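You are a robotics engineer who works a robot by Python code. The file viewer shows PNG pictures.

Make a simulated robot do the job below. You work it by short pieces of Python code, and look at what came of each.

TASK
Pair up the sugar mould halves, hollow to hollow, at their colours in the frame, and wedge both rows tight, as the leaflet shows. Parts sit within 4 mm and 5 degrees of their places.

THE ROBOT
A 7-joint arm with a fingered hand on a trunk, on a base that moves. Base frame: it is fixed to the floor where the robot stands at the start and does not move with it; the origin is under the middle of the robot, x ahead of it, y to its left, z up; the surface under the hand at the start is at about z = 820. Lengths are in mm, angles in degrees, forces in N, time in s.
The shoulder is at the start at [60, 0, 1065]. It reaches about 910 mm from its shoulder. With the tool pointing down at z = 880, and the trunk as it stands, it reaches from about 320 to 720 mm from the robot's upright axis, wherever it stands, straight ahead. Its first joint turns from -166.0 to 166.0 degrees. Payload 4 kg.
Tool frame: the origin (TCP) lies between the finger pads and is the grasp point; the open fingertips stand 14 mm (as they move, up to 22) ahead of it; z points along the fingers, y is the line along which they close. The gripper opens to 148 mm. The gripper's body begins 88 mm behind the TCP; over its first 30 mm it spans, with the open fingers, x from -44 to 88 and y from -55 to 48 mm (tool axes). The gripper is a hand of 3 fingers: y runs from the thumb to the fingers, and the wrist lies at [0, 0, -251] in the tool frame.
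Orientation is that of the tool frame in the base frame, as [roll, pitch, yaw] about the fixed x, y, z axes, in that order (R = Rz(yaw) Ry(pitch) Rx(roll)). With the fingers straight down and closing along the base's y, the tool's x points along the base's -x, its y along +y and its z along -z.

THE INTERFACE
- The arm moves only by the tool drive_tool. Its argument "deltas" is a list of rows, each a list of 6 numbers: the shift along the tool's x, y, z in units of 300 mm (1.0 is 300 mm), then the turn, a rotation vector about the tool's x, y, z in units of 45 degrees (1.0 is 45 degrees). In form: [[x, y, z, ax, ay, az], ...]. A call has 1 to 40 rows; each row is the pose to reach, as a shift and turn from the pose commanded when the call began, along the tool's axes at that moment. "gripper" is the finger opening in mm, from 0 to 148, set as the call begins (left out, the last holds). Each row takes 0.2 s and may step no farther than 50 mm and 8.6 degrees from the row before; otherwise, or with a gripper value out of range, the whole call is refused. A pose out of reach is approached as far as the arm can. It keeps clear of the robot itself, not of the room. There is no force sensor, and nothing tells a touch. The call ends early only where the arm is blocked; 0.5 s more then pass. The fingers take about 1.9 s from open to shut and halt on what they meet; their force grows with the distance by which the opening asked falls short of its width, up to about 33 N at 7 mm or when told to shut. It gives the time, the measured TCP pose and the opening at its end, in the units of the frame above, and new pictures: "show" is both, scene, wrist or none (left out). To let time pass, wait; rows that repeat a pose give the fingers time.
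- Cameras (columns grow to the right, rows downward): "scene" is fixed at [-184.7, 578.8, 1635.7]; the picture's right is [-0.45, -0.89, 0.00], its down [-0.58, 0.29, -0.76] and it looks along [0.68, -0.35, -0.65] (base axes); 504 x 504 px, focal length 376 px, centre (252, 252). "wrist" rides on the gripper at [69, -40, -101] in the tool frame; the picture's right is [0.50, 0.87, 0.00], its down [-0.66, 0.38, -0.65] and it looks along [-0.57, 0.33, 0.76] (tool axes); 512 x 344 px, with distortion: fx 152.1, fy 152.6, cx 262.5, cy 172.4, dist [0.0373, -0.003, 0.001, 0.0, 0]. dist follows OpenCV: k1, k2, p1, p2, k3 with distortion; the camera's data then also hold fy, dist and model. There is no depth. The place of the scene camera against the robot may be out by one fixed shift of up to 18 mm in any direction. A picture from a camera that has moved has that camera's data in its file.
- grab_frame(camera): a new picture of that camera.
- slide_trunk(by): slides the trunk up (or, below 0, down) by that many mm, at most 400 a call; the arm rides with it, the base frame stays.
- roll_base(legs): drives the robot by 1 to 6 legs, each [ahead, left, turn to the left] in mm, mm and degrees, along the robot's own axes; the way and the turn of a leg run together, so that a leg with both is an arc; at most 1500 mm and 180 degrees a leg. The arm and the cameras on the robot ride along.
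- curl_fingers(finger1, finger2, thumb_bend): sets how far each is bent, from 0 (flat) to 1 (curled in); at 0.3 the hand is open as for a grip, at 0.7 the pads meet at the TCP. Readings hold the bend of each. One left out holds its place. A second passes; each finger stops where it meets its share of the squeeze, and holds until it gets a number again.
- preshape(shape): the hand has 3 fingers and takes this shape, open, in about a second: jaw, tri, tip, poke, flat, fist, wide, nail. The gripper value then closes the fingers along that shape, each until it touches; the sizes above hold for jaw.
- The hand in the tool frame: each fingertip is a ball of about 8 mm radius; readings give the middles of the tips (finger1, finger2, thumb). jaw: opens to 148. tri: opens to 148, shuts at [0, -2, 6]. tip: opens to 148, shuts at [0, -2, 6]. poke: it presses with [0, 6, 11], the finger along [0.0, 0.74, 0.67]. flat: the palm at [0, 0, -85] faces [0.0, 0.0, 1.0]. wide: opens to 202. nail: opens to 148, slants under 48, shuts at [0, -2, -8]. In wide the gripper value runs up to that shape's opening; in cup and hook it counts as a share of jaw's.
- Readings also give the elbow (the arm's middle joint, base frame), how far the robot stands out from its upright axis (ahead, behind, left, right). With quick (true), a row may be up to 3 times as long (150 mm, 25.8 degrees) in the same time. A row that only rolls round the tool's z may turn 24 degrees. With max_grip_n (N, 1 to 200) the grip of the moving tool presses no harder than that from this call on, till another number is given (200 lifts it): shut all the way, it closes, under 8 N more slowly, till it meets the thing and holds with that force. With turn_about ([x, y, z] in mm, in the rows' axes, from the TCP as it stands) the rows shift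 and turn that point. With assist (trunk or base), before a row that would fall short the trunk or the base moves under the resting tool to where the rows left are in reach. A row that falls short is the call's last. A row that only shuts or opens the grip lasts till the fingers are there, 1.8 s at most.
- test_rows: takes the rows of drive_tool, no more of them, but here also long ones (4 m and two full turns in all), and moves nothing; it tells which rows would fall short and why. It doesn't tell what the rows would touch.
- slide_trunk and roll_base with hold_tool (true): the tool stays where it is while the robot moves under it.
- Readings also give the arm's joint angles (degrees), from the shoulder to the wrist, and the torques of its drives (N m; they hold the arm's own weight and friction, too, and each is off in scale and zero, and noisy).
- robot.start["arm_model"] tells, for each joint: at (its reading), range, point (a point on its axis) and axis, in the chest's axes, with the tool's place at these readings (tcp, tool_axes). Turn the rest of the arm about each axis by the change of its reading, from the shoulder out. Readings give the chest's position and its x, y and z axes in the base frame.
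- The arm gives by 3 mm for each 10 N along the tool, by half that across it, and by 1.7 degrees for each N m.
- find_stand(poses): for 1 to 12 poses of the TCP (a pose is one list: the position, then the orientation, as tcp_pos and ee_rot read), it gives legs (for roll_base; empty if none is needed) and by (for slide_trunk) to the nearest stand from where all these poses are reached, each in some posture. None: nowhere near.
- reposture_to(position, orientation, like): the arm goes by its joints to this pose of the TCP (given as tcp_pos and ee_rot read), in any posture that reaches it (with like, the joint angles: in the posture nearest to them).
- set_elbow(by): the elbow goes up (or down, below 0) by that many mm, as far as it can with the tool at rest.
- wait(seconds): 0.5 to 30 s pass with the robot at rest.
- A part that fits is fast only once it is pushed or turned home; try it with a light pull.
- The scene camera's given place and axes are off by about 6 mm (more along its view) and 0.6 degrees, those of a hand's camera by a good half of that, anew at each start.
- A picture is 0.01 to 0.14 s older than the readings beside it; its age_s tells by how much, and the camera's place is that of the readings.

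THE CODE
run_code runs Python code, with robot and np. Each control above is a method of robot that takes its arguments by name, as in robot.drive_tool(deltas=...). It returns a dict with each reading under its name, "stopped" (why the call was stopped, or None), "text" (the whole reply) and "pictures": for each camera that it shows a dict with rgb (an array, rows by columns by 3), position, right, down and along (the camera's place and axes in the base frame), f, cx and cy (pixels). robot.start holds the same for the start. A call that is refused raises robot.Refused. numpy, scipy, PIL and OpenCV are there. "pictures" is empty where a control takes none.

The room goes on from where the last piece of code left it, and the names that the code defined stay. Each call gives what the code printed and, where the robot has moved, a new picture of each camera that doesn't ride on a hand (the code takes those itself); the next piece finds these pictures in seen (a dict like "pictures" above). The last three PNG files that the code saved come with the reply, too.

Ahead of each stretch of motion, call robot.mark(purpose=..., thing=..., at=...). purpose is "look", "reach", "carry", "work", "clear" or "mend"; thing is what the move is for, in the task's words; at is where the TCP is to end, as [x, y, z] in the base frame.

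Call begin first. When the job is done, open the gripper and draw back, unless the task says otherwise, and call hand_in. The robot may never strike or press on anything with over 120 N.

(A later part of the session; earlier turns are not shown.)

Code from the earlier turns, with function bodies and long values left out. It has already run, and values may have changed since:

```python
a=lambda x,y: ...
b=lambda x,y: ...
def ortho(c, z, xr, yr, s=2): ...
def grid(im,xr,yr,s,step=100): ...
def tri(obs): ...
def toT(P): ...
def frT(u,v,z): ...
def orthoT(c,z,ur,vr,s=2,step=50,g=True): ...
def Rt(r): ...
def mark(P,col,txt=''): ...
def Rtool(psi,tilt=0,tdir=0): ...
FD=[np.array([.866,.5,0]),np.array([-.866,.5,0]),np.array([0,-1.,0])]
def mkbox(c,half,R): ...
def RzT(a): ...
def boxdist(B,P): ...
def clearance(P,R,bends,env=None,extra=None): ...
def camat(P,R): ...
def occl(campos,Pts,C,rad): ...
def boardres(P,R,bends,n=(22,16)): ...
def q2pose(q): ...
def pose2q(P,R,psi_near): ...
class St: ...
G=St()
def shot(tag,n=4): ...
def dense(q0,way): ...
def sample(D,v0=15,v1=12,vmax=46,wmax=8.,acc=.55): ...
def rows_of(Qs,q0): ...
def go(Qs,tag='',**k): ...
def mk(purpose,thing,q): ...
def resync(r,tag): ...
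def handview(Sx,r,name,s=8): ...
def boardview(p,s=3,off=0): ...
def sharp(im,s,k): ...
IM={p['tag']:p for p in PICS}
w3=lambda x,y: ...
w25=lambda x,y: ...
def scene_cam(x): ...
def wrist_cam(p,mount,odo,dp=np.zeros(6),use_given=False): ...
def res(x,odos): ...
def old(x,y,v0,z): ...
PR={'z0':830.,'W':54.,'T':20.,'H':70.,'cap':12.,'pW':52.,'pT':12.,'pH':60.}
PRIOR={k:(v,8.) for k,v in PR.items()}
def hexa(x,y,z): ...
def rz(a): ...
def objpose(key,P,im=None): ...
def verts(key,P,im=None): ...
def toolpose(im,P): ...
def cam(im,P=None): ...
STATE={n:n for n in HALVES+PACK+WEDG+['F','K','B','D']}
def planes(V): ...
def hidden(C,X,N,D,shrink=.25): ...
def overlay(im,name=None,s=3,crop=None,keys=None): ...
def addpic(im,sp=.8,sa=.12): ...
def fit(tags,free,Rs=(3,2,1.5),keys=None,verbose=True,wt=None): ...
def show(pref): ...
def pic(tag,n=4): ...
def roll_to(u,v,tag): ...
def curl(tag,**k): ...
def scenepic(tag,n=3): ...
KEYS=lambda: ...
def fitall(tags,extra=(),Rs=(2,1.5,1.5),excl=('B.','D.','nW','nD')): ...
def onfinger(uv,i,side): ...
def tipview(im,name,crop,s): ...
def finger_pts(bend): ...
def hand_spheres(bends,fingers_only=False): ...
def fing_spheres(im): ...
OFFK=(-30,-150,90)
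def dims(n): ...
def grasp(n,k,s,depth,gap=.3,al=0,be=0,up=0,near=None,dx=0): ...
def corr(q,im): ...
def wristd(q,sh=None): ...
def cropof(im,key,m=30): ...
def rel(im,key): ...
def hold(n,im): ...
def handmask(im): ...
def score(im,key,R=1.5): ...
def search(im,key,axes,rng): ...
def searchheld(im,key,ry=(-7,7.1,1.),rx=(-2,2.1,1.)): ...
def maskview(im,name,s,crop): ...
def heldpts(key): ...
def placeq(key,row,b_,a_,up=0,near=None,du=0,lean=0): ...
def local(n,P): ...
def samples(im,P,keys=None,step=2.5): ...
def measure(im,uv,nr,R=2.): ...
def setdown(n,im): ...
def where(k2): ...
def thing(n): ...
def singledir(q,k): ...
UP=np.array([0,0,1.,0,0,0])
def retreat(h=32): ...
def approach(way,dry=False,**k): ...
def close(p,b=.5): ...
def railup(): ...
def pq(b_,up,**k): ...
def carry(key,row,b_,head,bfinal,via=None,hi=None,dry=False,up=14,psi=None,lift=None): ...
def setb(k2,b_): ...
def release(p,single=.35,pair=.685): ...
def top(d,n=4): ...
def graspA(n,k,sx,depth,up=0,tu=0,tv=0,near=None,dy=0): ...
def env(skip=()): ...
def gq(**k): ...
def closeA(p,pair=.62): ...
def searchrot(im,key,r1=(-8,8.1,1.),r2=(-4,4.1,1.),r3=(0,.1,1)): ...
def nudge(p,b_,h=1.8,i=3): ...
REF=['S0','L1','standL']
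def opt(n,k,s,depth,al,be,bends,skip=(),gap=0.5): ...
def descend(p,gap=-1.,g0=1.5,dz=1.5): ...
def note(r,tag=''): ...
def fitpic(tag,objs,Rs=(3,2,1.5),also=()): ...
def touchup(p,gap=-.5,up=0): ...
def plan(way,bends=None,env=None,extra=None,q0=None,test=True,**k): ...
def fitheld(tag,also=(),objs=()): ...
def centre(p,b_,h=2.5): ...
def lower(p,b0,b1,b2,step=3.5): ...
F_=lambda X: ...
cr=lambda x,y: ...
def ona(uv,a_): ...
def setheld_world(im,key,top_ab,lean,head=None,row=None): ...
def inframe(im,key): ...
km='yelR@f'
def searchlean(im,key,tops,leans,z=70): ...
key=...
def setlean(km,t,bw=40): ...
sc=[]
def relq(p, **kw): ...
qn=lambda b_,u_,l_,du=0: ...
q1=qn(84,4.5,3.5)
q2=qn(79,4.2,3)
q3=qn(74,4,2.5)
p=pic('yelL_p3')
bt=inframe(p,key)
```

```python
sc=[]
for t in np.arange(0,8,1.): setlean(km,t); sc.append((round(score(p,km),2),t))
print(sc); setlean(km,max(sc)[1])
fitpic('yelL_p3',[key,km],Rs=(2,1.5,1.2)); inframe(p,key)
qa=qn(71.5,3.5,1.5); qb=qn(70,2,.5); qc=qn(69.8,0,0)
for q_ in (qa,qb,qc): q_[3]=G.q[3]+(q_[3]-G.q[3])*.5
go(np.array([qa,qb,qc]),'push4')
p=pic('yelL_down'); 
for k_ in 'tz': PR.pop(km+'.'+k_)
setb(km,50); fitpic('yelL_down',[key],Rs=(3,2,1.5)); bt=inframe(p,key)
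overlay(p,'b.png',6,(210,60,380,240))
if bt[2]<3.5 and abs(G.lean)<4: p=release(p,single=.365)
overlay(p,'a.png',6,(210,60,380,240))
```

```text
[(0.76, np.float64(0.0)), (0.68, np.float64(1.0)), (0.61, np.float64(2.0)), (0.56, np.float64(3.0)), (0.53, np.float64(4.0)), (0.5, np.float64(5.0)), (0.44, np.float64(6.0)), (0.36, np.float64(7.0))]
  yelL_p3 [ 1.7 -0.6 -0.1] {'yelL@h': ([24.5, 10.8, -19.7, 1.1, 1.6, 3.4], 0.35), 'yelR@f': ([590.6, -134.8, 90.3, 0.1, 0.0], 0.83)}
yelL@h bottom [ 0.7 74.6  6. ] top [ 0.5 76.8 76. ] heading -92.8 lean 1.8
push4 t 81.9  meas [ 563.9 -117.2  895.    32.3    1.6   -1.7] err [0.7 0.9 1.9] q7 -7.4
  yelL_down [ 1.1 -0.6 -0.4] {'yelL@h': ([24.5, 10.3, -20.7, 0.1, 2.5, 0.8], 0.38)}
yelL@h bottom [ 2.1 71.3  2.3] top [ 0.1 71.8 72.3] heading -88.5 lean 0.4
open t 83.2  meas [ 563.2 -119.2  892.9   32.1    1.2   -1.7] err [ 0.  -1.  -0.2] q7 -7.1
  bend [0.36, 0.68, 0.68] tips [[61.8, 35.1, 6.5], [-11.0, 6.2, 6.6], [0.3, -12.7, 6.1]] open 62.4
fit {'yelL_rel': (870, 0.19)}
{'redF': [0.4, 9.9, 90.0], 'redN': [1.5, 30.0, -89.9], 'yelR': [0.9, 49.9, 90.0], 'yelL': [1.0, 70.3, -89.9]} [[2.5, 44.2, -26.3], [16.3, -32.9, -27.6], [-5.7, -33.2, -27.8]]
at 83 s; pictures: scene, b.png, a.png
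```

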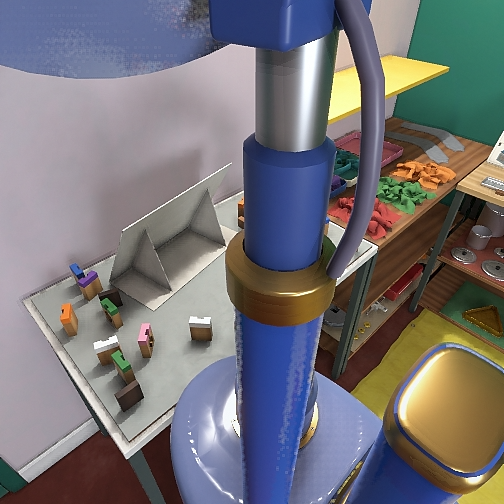

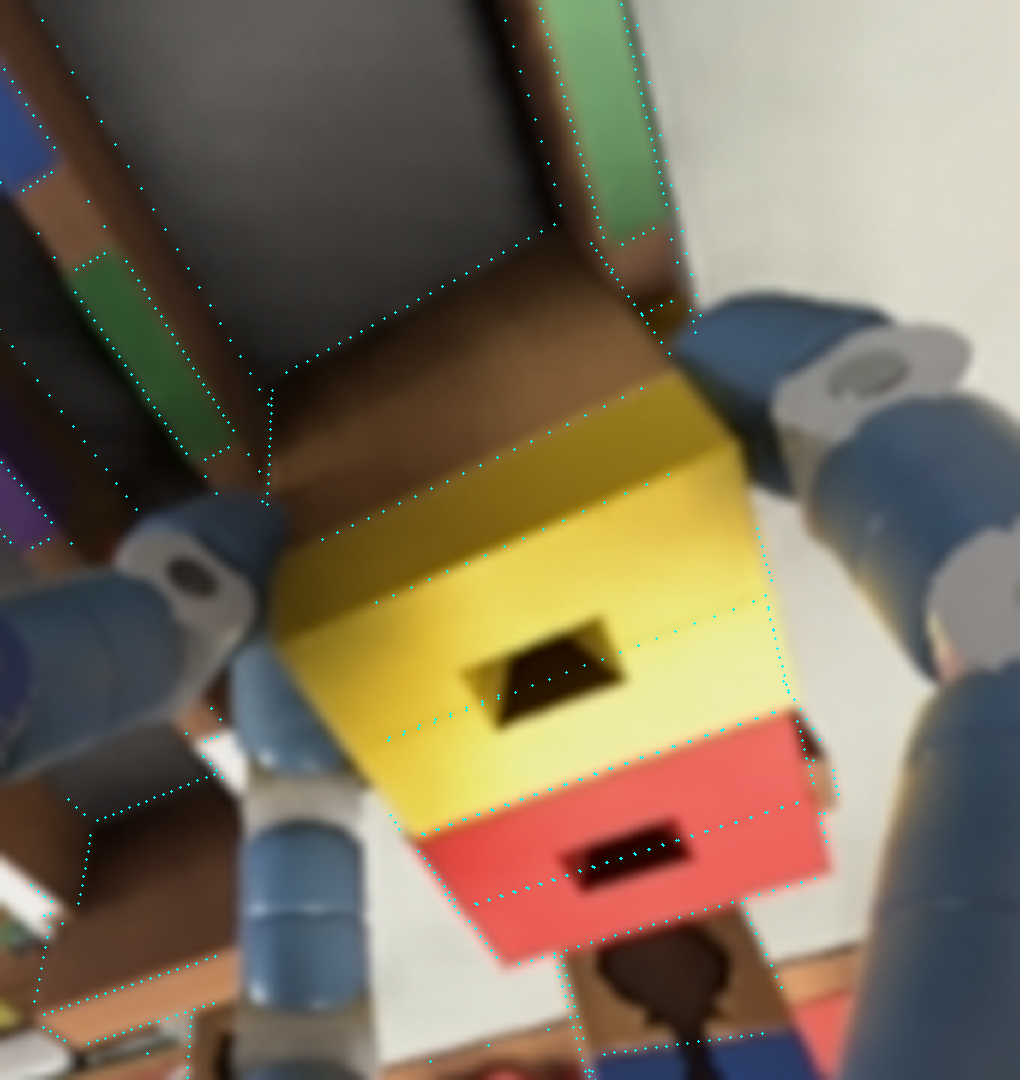

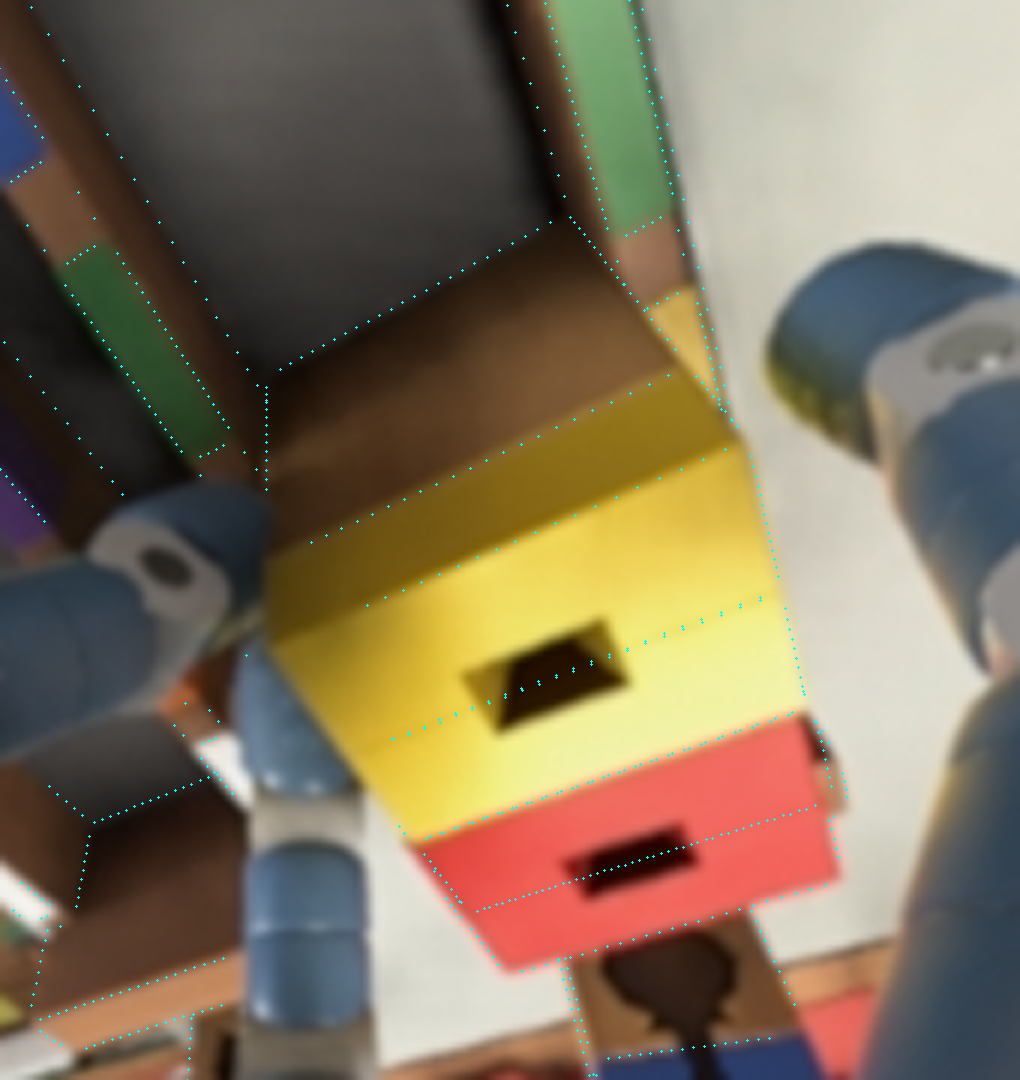

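```python
G.force=13
def retreat(h=32): return [(G.q-2.8*singledir(G.q,G.lastk)+3*UP,2),(G.q-3.2*singledir(G.q,G.lastk)+h*UP,18)]
G.job=dict(n='grnF',k=0,s=-1,depth=12,al=5,be=0,dx=.8)
qpre=gq(gap=1,up=35); print(qpre)
w=retreat(70)+[(np.array([590,300,965,31,3,0.]),70),(qpre+[-12,-8,22,0,0,0],25),(qpre,0)]
p=approach(w,v0=6)
print(top(clearance(*q2pose(gq(gap=-1)),G.r['bend'],env())),top(clearance(*q2pose(gq(gap=1,up=6)),G.r['bend'],env())))
overlay(p,'a.png',4,(150,30,420,240))
```

```text
[691.1 413.5 931.3  32.2   5.    0.2]
18 rows; clear {'yelR': 1.0, 'yelL': 1.7, 'redN': 6.4, 'F15': 10.5, 'F20': 13.8} board 45 wall 214
grnF pre t 87.5  meas [689.9 412.9 929.2  32.5   5.2   0.1] err [-1.2 -0.7 -2.1] q7 54.2
  grnF_pre [0.5 0.4 1.4] {'grnF': ([722.5, 414.0, 92.5], 0.56)}
[[  1.  -39.4  28.5]
 [ -8.1  37.1  22.2]
 [ 10.1  36.6  23.7]]
{'grnF': 0.8, 'pakF': 5.2, 'whiL': 41.8, 'table': 49.9} {'grnF': 2.8, 'pakF': 10.7, 'whiL': 43.6, 'board': 51.4}
at 87 s; pictures: scene, a.png
```

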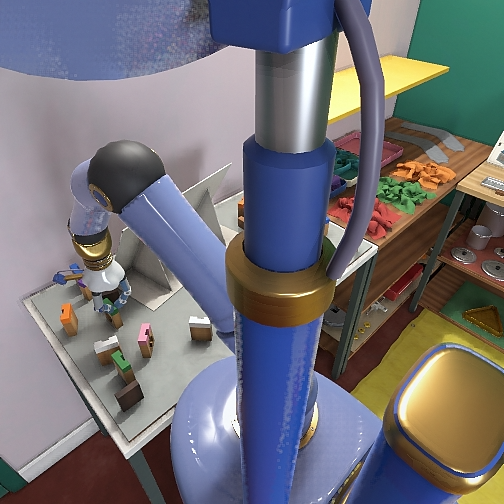

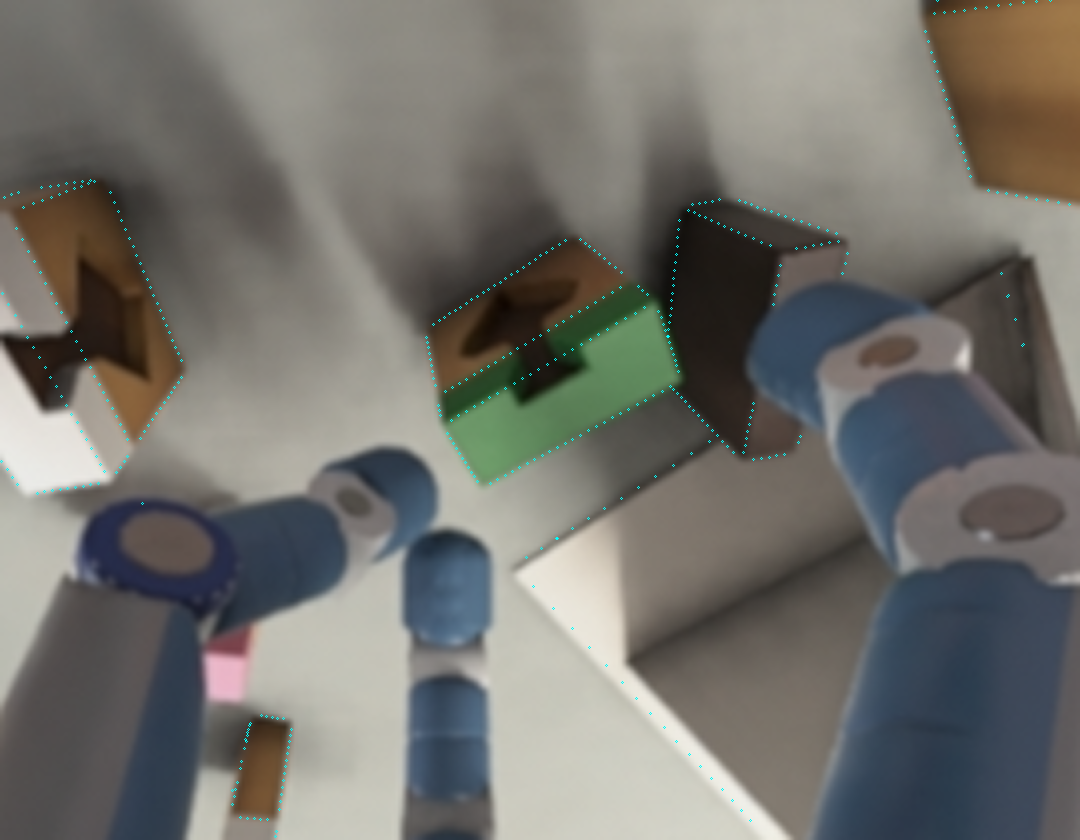

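```python
def descend(p,gap=-.7,g0=1.2,dz=.3):
    n=G.job['n']
    Qs=plan([(corr(gq(gap=g0,up=9+dz),p),6),(corr(gq(gap=gap,up=dz),p),0)],env=env(),v0=12,v1=5,test=False)
    go(Qs,n+' down'); p=pic(n+'_at'); fitpic(n+'_at',[STATE[n]],also=[n+'_pre']+REF); r=rel(p,STATE[n]); print(r.round(1).tolist())
    k=G.job['k']; pr=np.delete(r,k,0).mean(0); G.ok=abs(pr[0])<2.3 and abs(r[k,0])<3.5 and -1<abs(pr[1])-dims(n)[1]/2-8<3.5 and abs(-pr[2]-G.job['depth'])<3 and r[k,2]<-3.5
    print('ok',G.ok); return p,r
def lower(p,b0,b2,step=4):
    n=G.key.split('@')[0]; r=railup()
    pts=[(b0,r+.5),(b0,r-4),(b0,r-12),(b0-.5,8),((b0+b2)/2,4),(b2+.3,2.5),(b2,.2)]
    go(np.array([corr(pq(b_,u_),p) for b_,u_ in pts]),n+' lower'); p=pic(n+'_down'); fitpic(n+'_down',[G.key],Rs=(2.5,1.5,1.2)); bt=inframe(p,G.key)
    G.ok=abs(bt[1]-b2)<2.5 and bt[2]<3.5 and abs(G.lean)<3.5 and score(p,G.key)>.3; print('ok',G.ok); return p,bt
p,r=descend(p)
assert G.ok
p,key=close(p)
p,bt=carry(key,1,105,90,90,via=[[620,370,1000,32,5,0]],hi=1000)
assert G.sc>.4
p,bt=centre(p,96)
overlay(p,'a.png',4,(150,30,420,240))
```

```text
4 rows; clear {'grnF': 0.5, 'pakF': 5.6, 'whiL': 42.7, 'board': 50.2, 'table': 50.9} board 50 wall 212
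grnF down t 88.7  meas [694.1 413.9 897.2  32.3   4.7   0.5] err [ 0.7  0.  -0.1] q7 52.9
  grnF_at [-1.1 -0.  -0.1] {'grnF': ([722.5, 413.9, 92.6], 0.53)}
[[1.9, -41.9, -5.5], [-7.0, 34.6, -11.3], [11.2, 34.1, -9.7]]
ok True
close t 90.0  meas [693.7 414.3 898.2  32.2   4.7   0.4] err [0.3 0.5 0.9] q7 53.0
  bend [0.41, 0.7, 0.7] tips [[51.2, 29.7, 8.6], [-7.2, 3.9, 6.2], [-1.1, -7.4, 6.2]] open 49.5
search 0.5 (np.float64(1.0), np.float64(0.0))
  grnF_held [-0.8 -0.2 -0.4] {'grnF@h': ([23.9, 16.4, -1.4, 1.0, 0.3, -0.4], 0.57)}
[[  1.6 -31.1  -7.4]
 [ -4.5  32.4 -10.4]
 [  8.3  32.6 -10.6]]
bottom [721.5 414.5 831.7] lean [ 0.1 -0.9]
[561.7 -77.4 951.5  29.5   5.   -0.8]
17 rows; clear {'table': 5.4, 'F20': 13.5, 'F15': 13.6, 'yelL': 13.9, 'pakF': 14.9} board 41 wall 220
grnF carry t 93.7  meas [563.  -81.1 952.1  29.7   4.9  -0.7] err [ 0.8 -3.2  1. ] q7 -7.7
  grnF_over [ 0.5  0.2 -0.8] {'grnF@h': ([24.5, 16.1, -2.1, 0.9, -0.3, -0.2], 0.71)}
grnF@h bottom [  1.4 101.6  42.3] top [  2.1 102.  112.3] heading 90.0 lean 0.3
grnF centre t 94.8  meas [559.3 -84.4 937.6  29.3   5.2  -0.4] err [-0.8 -0.6 -1.3] q7 -8.4
  grnF_over2 [ 2.6 -0.2  0.4] {'grnF@h': ([24.5, 16.0, -2.3, 0.8, -0.3, -0.2], 0.73)}
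grnF@h bottom [-0.  97.3 29.4] top [ 0.2 97.5 99.4] heading 89.5 lean 0.2
at 95 s; pictures: scene, a.png
```

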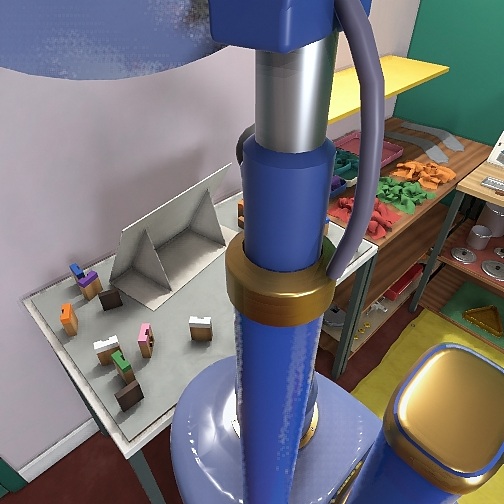

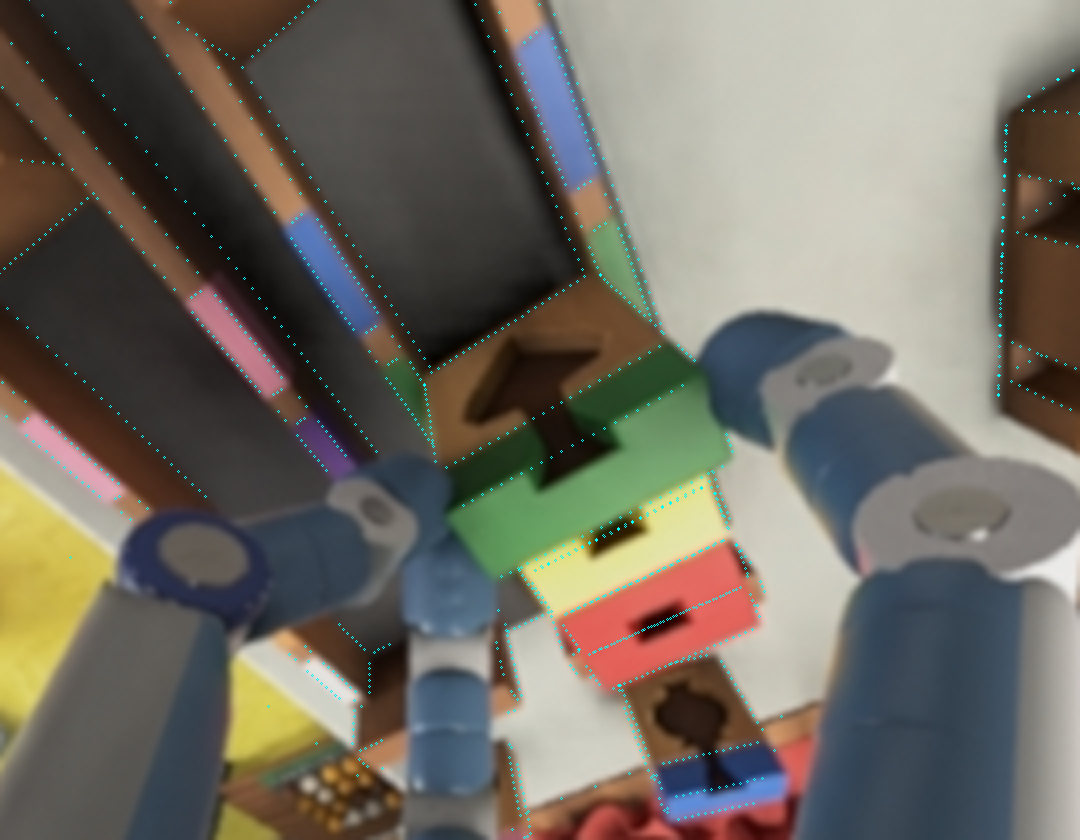

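```python
p,bt=lower(p,96,90.2)
assert G.ok
p=release(p,single=.375); overlay(p,'b.png',4,(150,30,420,240))
G.job=dict(n='grnN',k=0,s=1,depth=11.5,al=4,be=0,dx=-.5)
qpre=gq(gap=.8,up=30); print(qpre)
w=retreat(55)+[(qpre+[3,-30,35,0,0,0],40),(qpre,0)]
p=approach(w,v0=6)
print(top(clearance(*q2pose(gq(gap=-1)),G.r['bend'],env())),top(clearance(*q2pose(gq(gap=1,up=6)),G.r['bend'],env())))
overlay(p,'a.png',4,(150,30,420,240))
```

```text
grnF lower t 96.3  meas [559.7 -92.4 909.   30.    5.7  -0.1] err [-0.1 -1.1 -0.6] q7 -10.9
  grnF_down [1.7 0.3 0.1] {'grnF@h': ([24.7, 15.8, -2.7, 0.7, -0.2, -0.2], 0.63)}
grnF@h bottom [ 0.2 91.   1.1] top [-0.1 90.9 71.1] heading 90.3 lean -0.1
ok True
open t 97.4  meas [559.7 -92.4 908.9  30.    5.8  -0.2] err [-0.1 -1.1 -0.7] q7 -10.9
  bend [0.37, 0.68, 0.68] tips [[59.0, 34.7, 6.1], [-9.8, 5.7, 4.7], [0.8, -12.3, 6.2]] open 60.2
fit {'grnF_rel': (948, 0.17)}
{'redF': [0.4, 9.9, 90.0], 'redN': [1.5, 30.0, -89.9], 'yelR': [0.3, 50.1, 90.1], 'yelL': [0.7, 70.0, -90.0], 'grnF': [0.6, 90.7, 90.3]} [[0.6, -39.2, -3.8], [-8.2, 34.8, -9.7], [12.7, 34.3, -11.3]]
[523.4 475.6 926.7  29.6   4.   -0. ]
17 rows; clear {'grnF': 2.4, 'yelL': 4.4, 'grnN': 13.2, 'yelR': 13.4, 'whiL': 20.7} board 131 wall 349
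grnN pre t 101.2  meas [524.2 473.2 926.8  29.7   4.    0.1] err [ 0.8 -2.5  0.1] q7 76.5
  grnN_pre [ 0.1 -0.1 -0.4] {'grnN': ([554.6, 474.8, -90.2], 0.64)}
[[  2.6  38.3  23.1]
 [ 12.9 -36.3  17.7]
 [ -9.2 -35.4  17.9]]
{'grnN': 0.8, 'whiL': 1.1, 'pakN': 12.6, 'table': 50.4} {'grnN': 2.8, 'whiL': 4.2, 'pakN': 12.6, 'pnkL': 50.2}
at 101 s; pictures: scene, b.png, a.png
```

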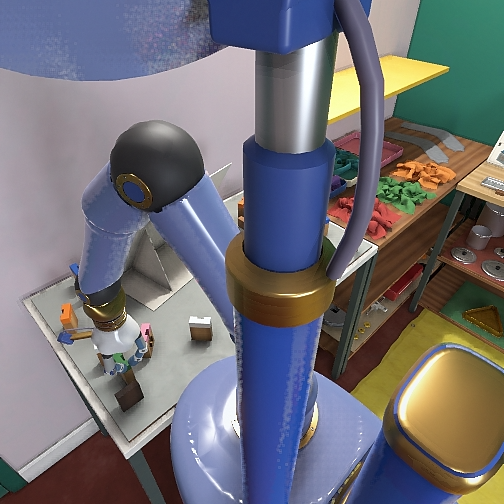

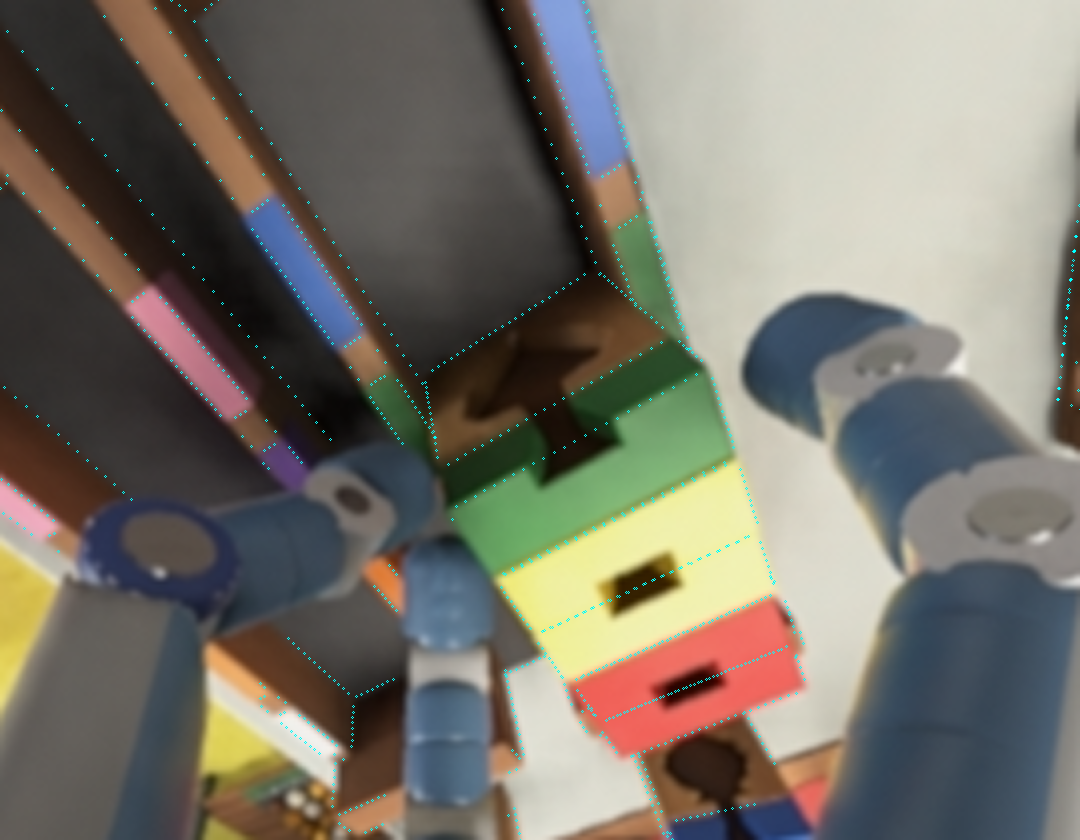

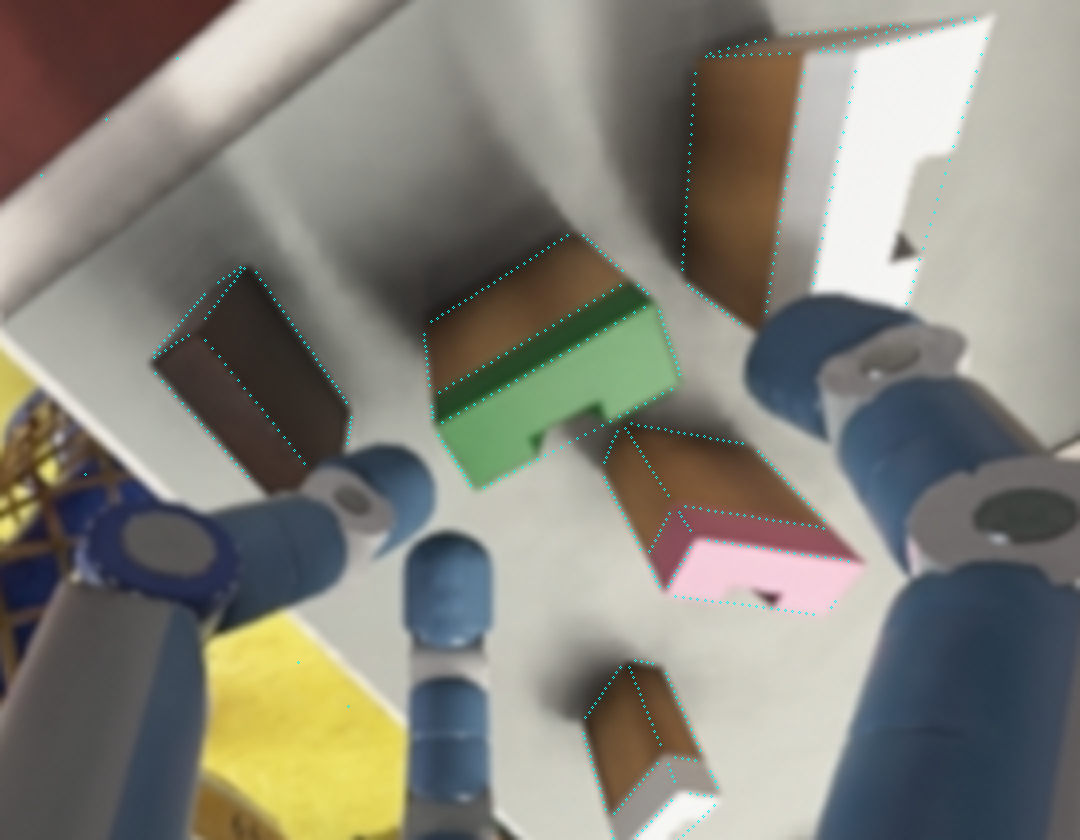

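```python
fitpic('grnN_pre',['grnN','whiL','pakN','pnkL'],Rs=(1.5,1.2),also=REF)
p,r=descend(p,gap=.4,g0=.9)
assert G.ok
p,key=close(p)
p,bt=carry(key,1,126,-90,110,hi=995)
assert G.sc>.4
p,bt=centre(p,116.5)
overlay(p,'a.png',4,(150,30,420,240))
```

```text
grnN_pre [ 0.1 -0.1 -0.4] {'grnN': ([554.6, 474.9, -90.2], 0.64), 'whiL': ([621.2, 476.4, -19.5], 0.59), 'pakN': ([487.1, 500.3, -1.4], 0.72), 'pnkL': ([583.9, 395.7, -132.6], 0.49)}
3 rows; clear {'grnN': 3.0, 'whiL': 4.1, 'pakN': 10.5, 'table': 51.0, 'pnkL': 52.1} board 213 wall 384
grnN down t 102.3  meas [524.4 477.5 898.   29.8   3.9   0.2] err [ 1.3 -0.5  0.6] q7 74.7
  grnN_at [-0.8 -0.9 -0.4] {'grnN': ([554.6, 474.9, -90.2], 0.64)}
[[-1.3, 37.4, -5.7], [9.1, -37.2, -11.1], [-13.0, -36.3, -10.9]]
ok True
close t 103.3  meas [524.4 477.6 897.6  29.7   4.2   0.2] err [ 1.4 -0.4  0.2] q7 74.7
  bend [0.42, 0.7, 0.69] tips [[51.7, 30.1, 7.5], [-7.6, 4.1, 6.0], [0.3, -8.0, 4.9]] open 49.5
search 0.35 (np.float64(-3.0), np.float64(1.0))
  grnN_held [-0.8 -0.9 -0.4] {'grnN@h': ([23.7, 16.6, -2.2, 1.8, -0.4, -0.1], 0.66)}
[[ -2.   31.8  -6.8]
 [  4.8 -32.5 -11.1]
 [ -9.6 -31.7 -10.2]]
bottom [550.5 476.  831.5] lean [ 1.2 -1.4]
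[561.8 -56.3 950.6  29.9   5.3  -1.2]
17 rows; clear {'table': 5.3, 'whiL': 12.9, 'pakN': 13.7, 'F15': 14.2, 'F20': 14.2} board 121 wall 353
grnN carry t 107.2  meas [558.2 -53.5 950.6  29.8   4.8  -1.4] err [-3.3  1.8 -0.2] q7 -10.8
  grnN_over [ 2.3 -0.8  0.7] {'grnN@h': ([24.3, 15.7, -4.2, 1.1, -0.0, -0.8], 0.82)}
grnN@h bottom [ -1.2 127.7  44.4] top [ -1.6 128.6 114.4] heading -89.3 lean 0.7
grnN centre t 108.2  meas [563.5 -66.6 935.8  29.2   4.8  -0.8] err [ 0.4  0.3 -1.2] q7 -10.8
  grnN_over2 [ 0.  -0.3  0.2] {'grnN@h': ([24.8, 13.9, -7.4, 0.2, 0.0, -1.2], 0.77)}
grnN@h bottom [  1.6 117.1  32.2] top [  0.8 118.1 102.2] heading -89.6 lean 0.8
grnN nudge t 108.8  meas [561.2 -67.2 935.5  28.7   4.4  -0.1] err [-1.   0.9  0.7] q7 -10.4
  grnN_over3 [ 1.2 -0.1 -1.3] {'grnN@h': ([24.5, 14.9, -5.6, 0.6, 0.0, -1.1], 0.66)}
grnN@h bottom [  0.2 116.3  28.4] top [  0.2 115.9  98.4] heading -90.1 lean -0.3
at 109 s; pictures: scene, a.png
```

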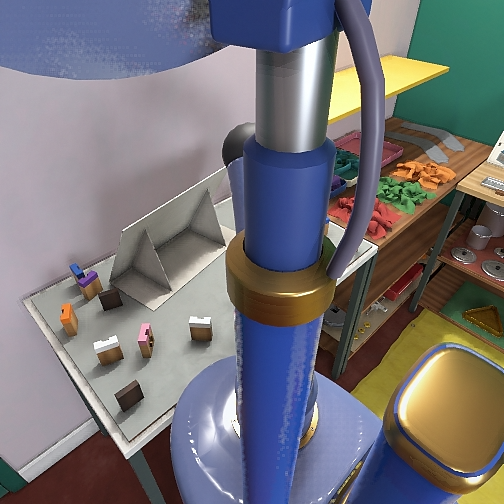

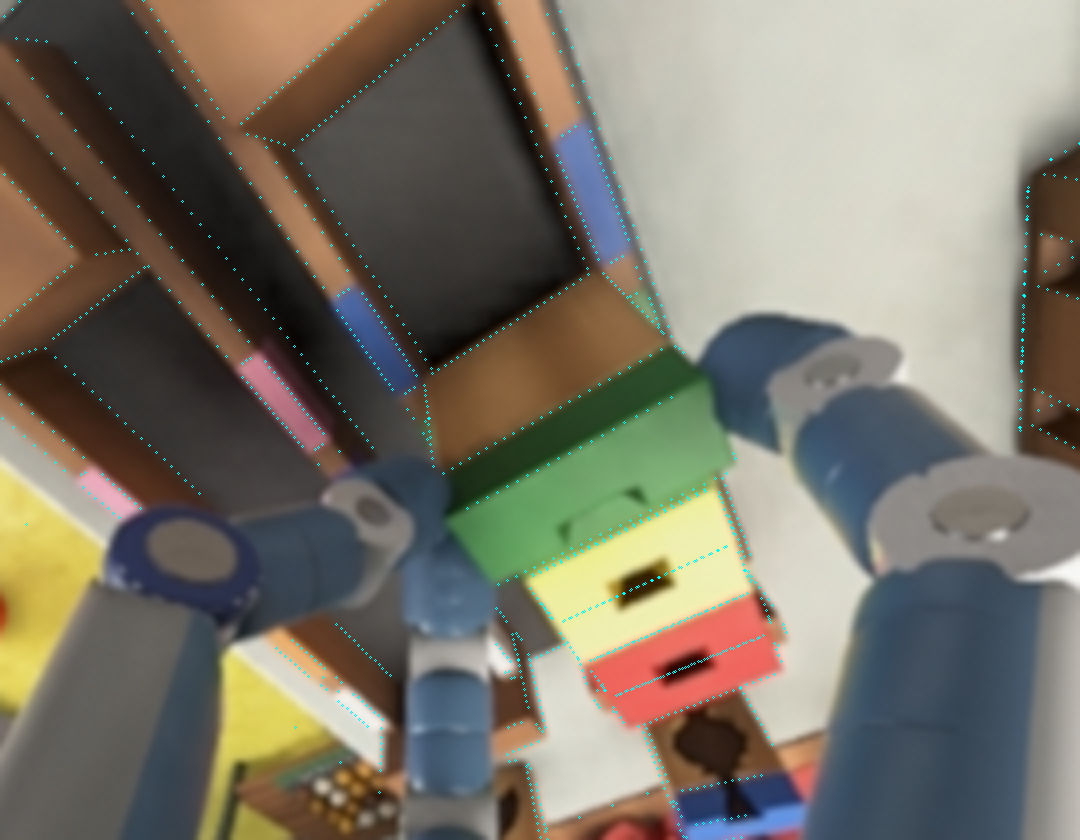

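```python
_close=close
def tie(key,dz=-.6):
    PRIOR[key+'.z']=(PR[key+'.z']+dz,.25)
def close(p,b=.5):
    p2,key=_close(p,b); o,Ro=objpose(key,PR,p2); n=key.split('@')[0]
    base=PR['z0']+(PR['F.floor'] if '@f' in p['state'][n] else 0); PRIOR[key+'.z']=(PR[key+'.z']+(o[2]-base)*1-.5,.25); return p2,key
PRIOR[key+'.z']=(-3.2,.25)
fitpic('grnN_over3',[key],Rs=(2,1.5,1.2)); bt=inframe(p,key)
p,bt=lower(p,115.5,110.4)
overlay(p,'b.png',4,(150,30,420,240))
assert G.ok
p=release(p,single=.36); overlay(p,'a.png',4,(150,30,420,240))
```

```text
grnN_over3 [ 1.2 -0.1 -1.3] {'grnN@h': ([24.2, 16.3, -3.2, 1.1, 0.1, -1.0], 0.66)}
grnN@h bottom [  0.5 115.5  26.1] top [  0.7 114.5  96.1] heading -90.2 lean -0.8
grnN lower t 110.4  meas [561.6 -72.6 909.1  28.9   4.4  -0.7] err [ 0.2 -0.2  0.3] q7 -11.5
  grnN_down [ 0.6 -0.  -0.5] {'grnN@h': ([24.5, 15.8, -3.2, 1.8, -0.4, -0.7], 0.48)}
grnN@h bottom [ -0.4 110.6   0.5] top [  0.7 110.   70.5] heading -90.4 lean -0.5
ok True
open t 111.3  meas [561.4 -72.8 909.3  28.8   4.4  -0.7] err [-0.1 -0.4  0.5] q7 -11.5
  bend [0.36, 0.67, 0.68] tips [[60.5, 35.7, 6.0], [-11.9, 5.4, 6.8], [0.3, -11.7, 5.9]] open 61.9
fit {'grnN_rel': (1030, 0.18)}
{'redF': [0.4, 9.9, 90.0], 'redN': [1.5, 30.0, -89.9], 'yelR': [0.3, 50.1, 90.1], 'yelL': [0.8, 70.0, -89.8], 'grnF': [0.8, 89.9, 89.9], 'grnN': [0.9, 110.1, -90.1]} [[1.0, 41.5, -5.6], [9.3, -36.3, -12.1], [-11.6, -33.9, -11.3]]
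at 111 s; pictures: scene, b.png, a.png
```

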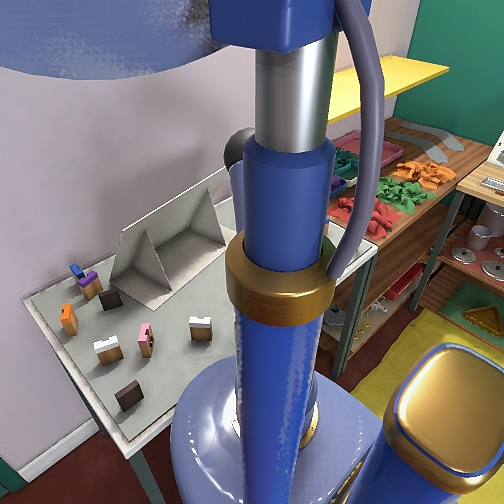

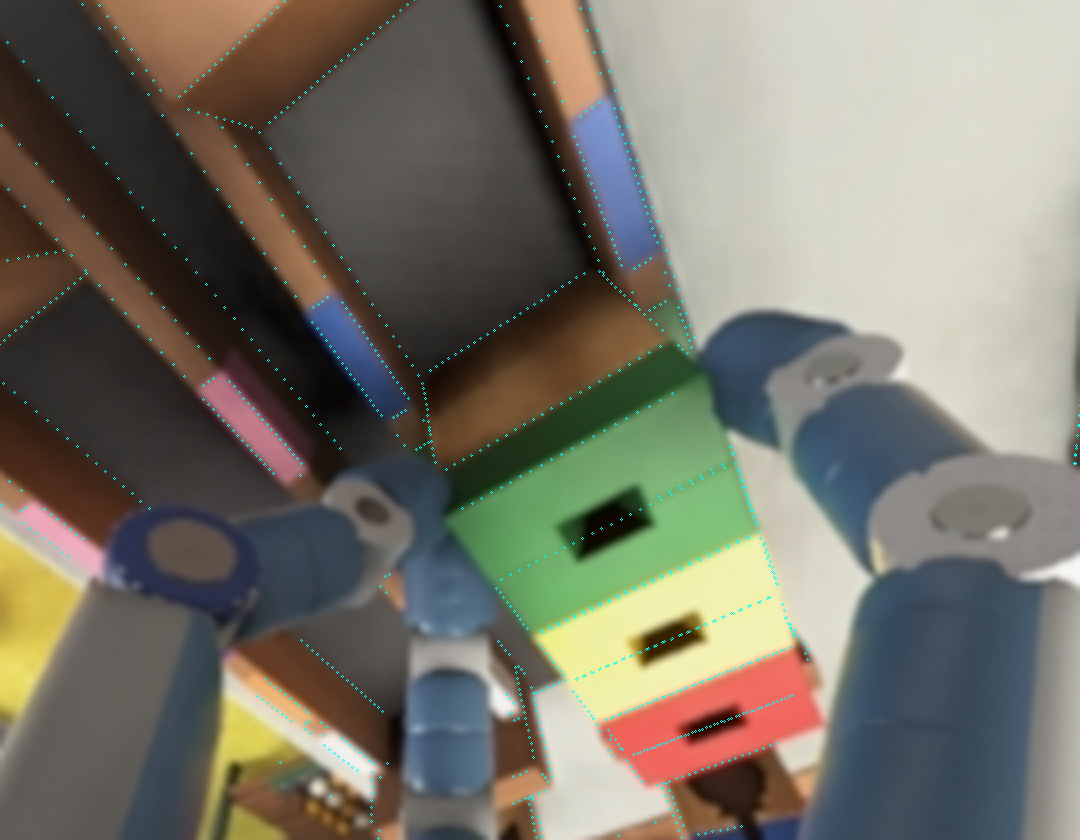

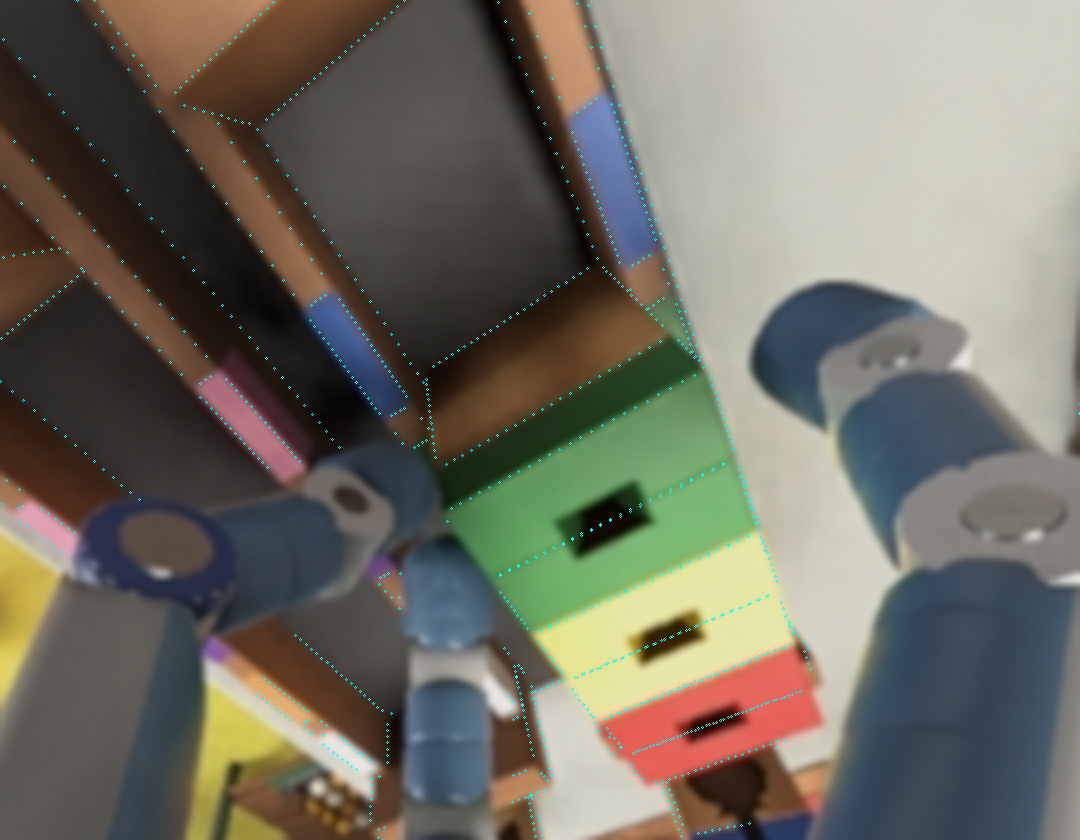

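```python
fit(['yelL_pre','yelL_at','S0','leaf'][:3],[n+'.'+c for n in ('bluL','purL','oraL') for c in 'uva'],Rs=(1.5,1.2),keys=set(IM['yelL_pre']['state'].values())-{'B','D'},verbose=False); show(['bluL.','purL.','oraL.'])
def graspA(n,k,sx,depth,up=0,tu=0,tv=0,near=None,dy=0,rp=None,gap=0):
    """grip across the thickness; single finger k on the part's sx*x face; rp: radius at which the pair meets the face"""
    o,Ro=objpose(STATE[n],PR); T_,W_,H_=dims(n); psi=PR[STATE[n]+'.a']+(0 if sx>0 else 180)-OFFK[k]; rp=rp or (T_+16)/1.5
    R=Rtool(psi,np.hypot(tu,tv),np.degrees(np.arctan2(tv,tu)))
    return pose2q(o+Ro@np.array([-sx*(T_/2+8+gap),dy,H_-depth+up])-R@(-FD[k]*rp/2+[0,0,6.]),R,G.q[3] if near is None else near)
def gq(**k):
    j={**G.job,**k}
    return graspA(**j) if 'sx' in j else grasp(**j)
bn=lambda r:.3+(82-r)/185
for k,sx,rp,ro in ((0,-1,15,18),(0,-1,13,15),(1,1,8,12)):
  for dy in (0,3):
    for tu in (12,):
        bends=[bn(ro)]*3; bends[k]=bn(36-rp/2+7); q=graspA('bluL',k,sx,10,tu=tu,rp=rp,dy=dy,gap=1,near=90)
        print(k,sx,rp,dy,q.round(),wristd(q),top(clearance(*q2pose(q),bends,env())))
```

```text
bluL.u=912.8(0.2) bluL.v=413.5(0.2) bluL.a=-91.8(0.8) purL.u=859.0(0.2) purL.v=406.1(0.2) purL.a=17.2(0.6) oraL.u=780.5(0.3) oraL.v=503.2(0.2) oraL.a=61.8(0.7)
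0 -1 15 0 [911. 402. 898. 118.  12.   0.] 651.4 {'purL': -2.4, 'bluL': 2.5, 'wall': 37.1, 'board': 40.2}
0 -1 15 3 [914. 402. 898. 118.  12.   0.] 654.4 {'purL': -0.1, 'bluL': 2.5, 'wall': 34.1, 'board': 42.2}
0 -1 13 0 [911. 401. 898. 118.  12.   0.] 651.3 {'purL': -0.1, 'bluL': 2.0, 'wall': 38.6, 'board': 41.2}
0 -1 13 3 [914. 401. 898. 118.  12.   0.] 654.3 {'purL': 1.3, 'bluL': 2.0, 'wall': 35.6, 'board': 43.2}
1 1 8 0 [912. 429. 898.  58.  12.   0.] 655.3 {'bluL': 3.0, 'purL': 15.7, 'wall': 37.8, 'table': 49.9}
1 1 8 3 [915. 428. 898.  58.  12.   0.] 658.3 {'bluL': 3.0, 'purL': 18.0, 'wall': 34.8, 'table': 49.9}
at 111 s; pictures: none, as the robot has not moved
```

```python
for dy,tu in ((-15,10),(15,15.5)):
    q=graspA('bluL',0,1,10,tu=tu,rp=8,dy=dy,gap=0,near=0); print(q.round(),wristd(q),top(clearance(*q2pose(q),G.r['bend'],env()),5),top(clearance(*q2pose(q),[.5,.7,.7],env()),5))
G.job=dict(n='bluL',k=0,sx=1,depth=11,tu=10,rp=8,dy=-15)
qpre=gq(gap=2,up=35); print(qpre,wristd(qpre))
w=retreat(60)+[(np.array([640,440,985,-30,5,0.]),70),(qpre+[-50,8,35,8,0,0],50),(qpre,0)]
Qs=approach(w,v0=6,dry=True); print(G.worst['gusset'])
```

```text
[897. 428. 898. -62.  10.  -0.] 649.1 {'bluL': 1.9, 'purL': 5.4, 'wall': 20.2, 'board': 43.3, 'table': 50.0} {'bluL': -0.0, 'purL': 7.6, 'wall': 20.2, 'board': 50.3, 'table': 50.8}
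[927. 427. 898. -62.  16.   0.] 654.8 {'bluL': 1.9, 'wall': 2.6, 'purL': 23.1, 'table': 48.9, 'board': 68.6} {'bluL': -0.0, 'wall': 2.6, 'purL': 24.9, 'table': 50.2, 'board': 73.8}
[897.2 430.  931.8 -61.8  10.   -0. ] 650.8
22 rows; clear {'grnN': 2.7, 'grnF': 3.6, 'board': 10.3, 'yelL': 11.8, 'gusset': 14.9} board 10 wall 20
Traceback (most recent call last):
  File "code66", line 7, in <module>
    Qs=approach(w,v0=6,dry=True); print(G.worst['gusset'])
  File "code31", line 10, in approach
    n=G.job['n']; Qs=plan(way,env=env(),**k)
                     ~~~~^^^^^^^^^^^^^^^^^^^
  File "code49", line 11, in plan
    if min(worst['board'],worst['wall'],worst['shelf'])<12: raise RuntimeError('clearance')
                                                            ^^^^^^^^^^^^^^^^^^^^^^^^^^^^^^^
RuntimeError: clearance
at 111 s; pictures: scene
```

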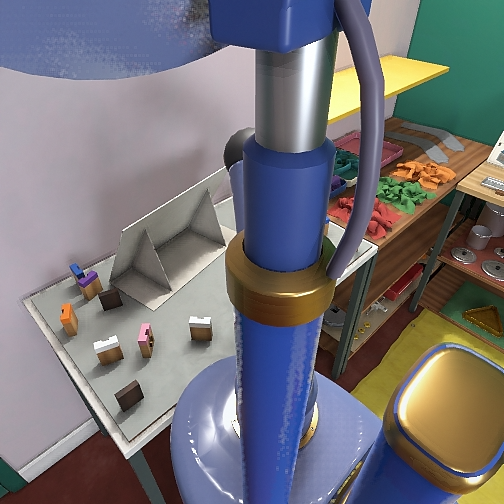

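```python
w=retreat(60)+[(np.array([610,470,985,-25,5,0.]),80),(np.array([850,470,975,-52,10,0.]),60),(qpre,0)]
Qs=approach(w,v0=6,dry=True); assert G.worst['board']>25
p=approach(w,v0=6); print(toT(G.r['elbow']))
fitpic('bluL_pre',['bluL','purL'],Rs=(1.5,1.2),also=['yelL_at'])
print(top(clearance(*q2pose(gq(gap=0)),G.r['bend'],env())))
overlay(p,'a.png',4,(130,30,420,240))
```

```text
23 rows; clear {'grnN': 2.7, 'grnF': 3.6, 'yelL': 11.8, 'bluL': 17.4, 'wall': 20.1} board 38 wall 20
23 rows; clear {'grnN': 2.7, 'grnF': 3.6, 'yelL': 11.8, 'bluL': 17.4, 'wall': 20.1} board 38 wall 20
bluL pre t 116.3  meas [898.  428.  933.8 -61.7   9.9  -0. ] err [ 0.8 -1.9  2. ] q7 147.3
  bluL_pre [-1.3  1.1  0.6] {'bluL': ([912.7, 413.2, -92.7], 0.45)}
[[ 54.7 -14.8  26.1]
 [-23.  -25.8  23.9]
 [-21.3  -5.3  28.4]]
[[ 529.3  426.6 1208. ]]
  bluL_pre [-0.7  0.9  0.5] {'bluL': ([913.4, 412.6, -93.2], 0.47), 'purL': ([859.6, 405.6, 16.8], 0.6)}
{'bluL': 1.9, 'purL': 5.7, 'wall': 20.3, 'board': 41.9}
at 116 s; pictures: scene, a.png
```

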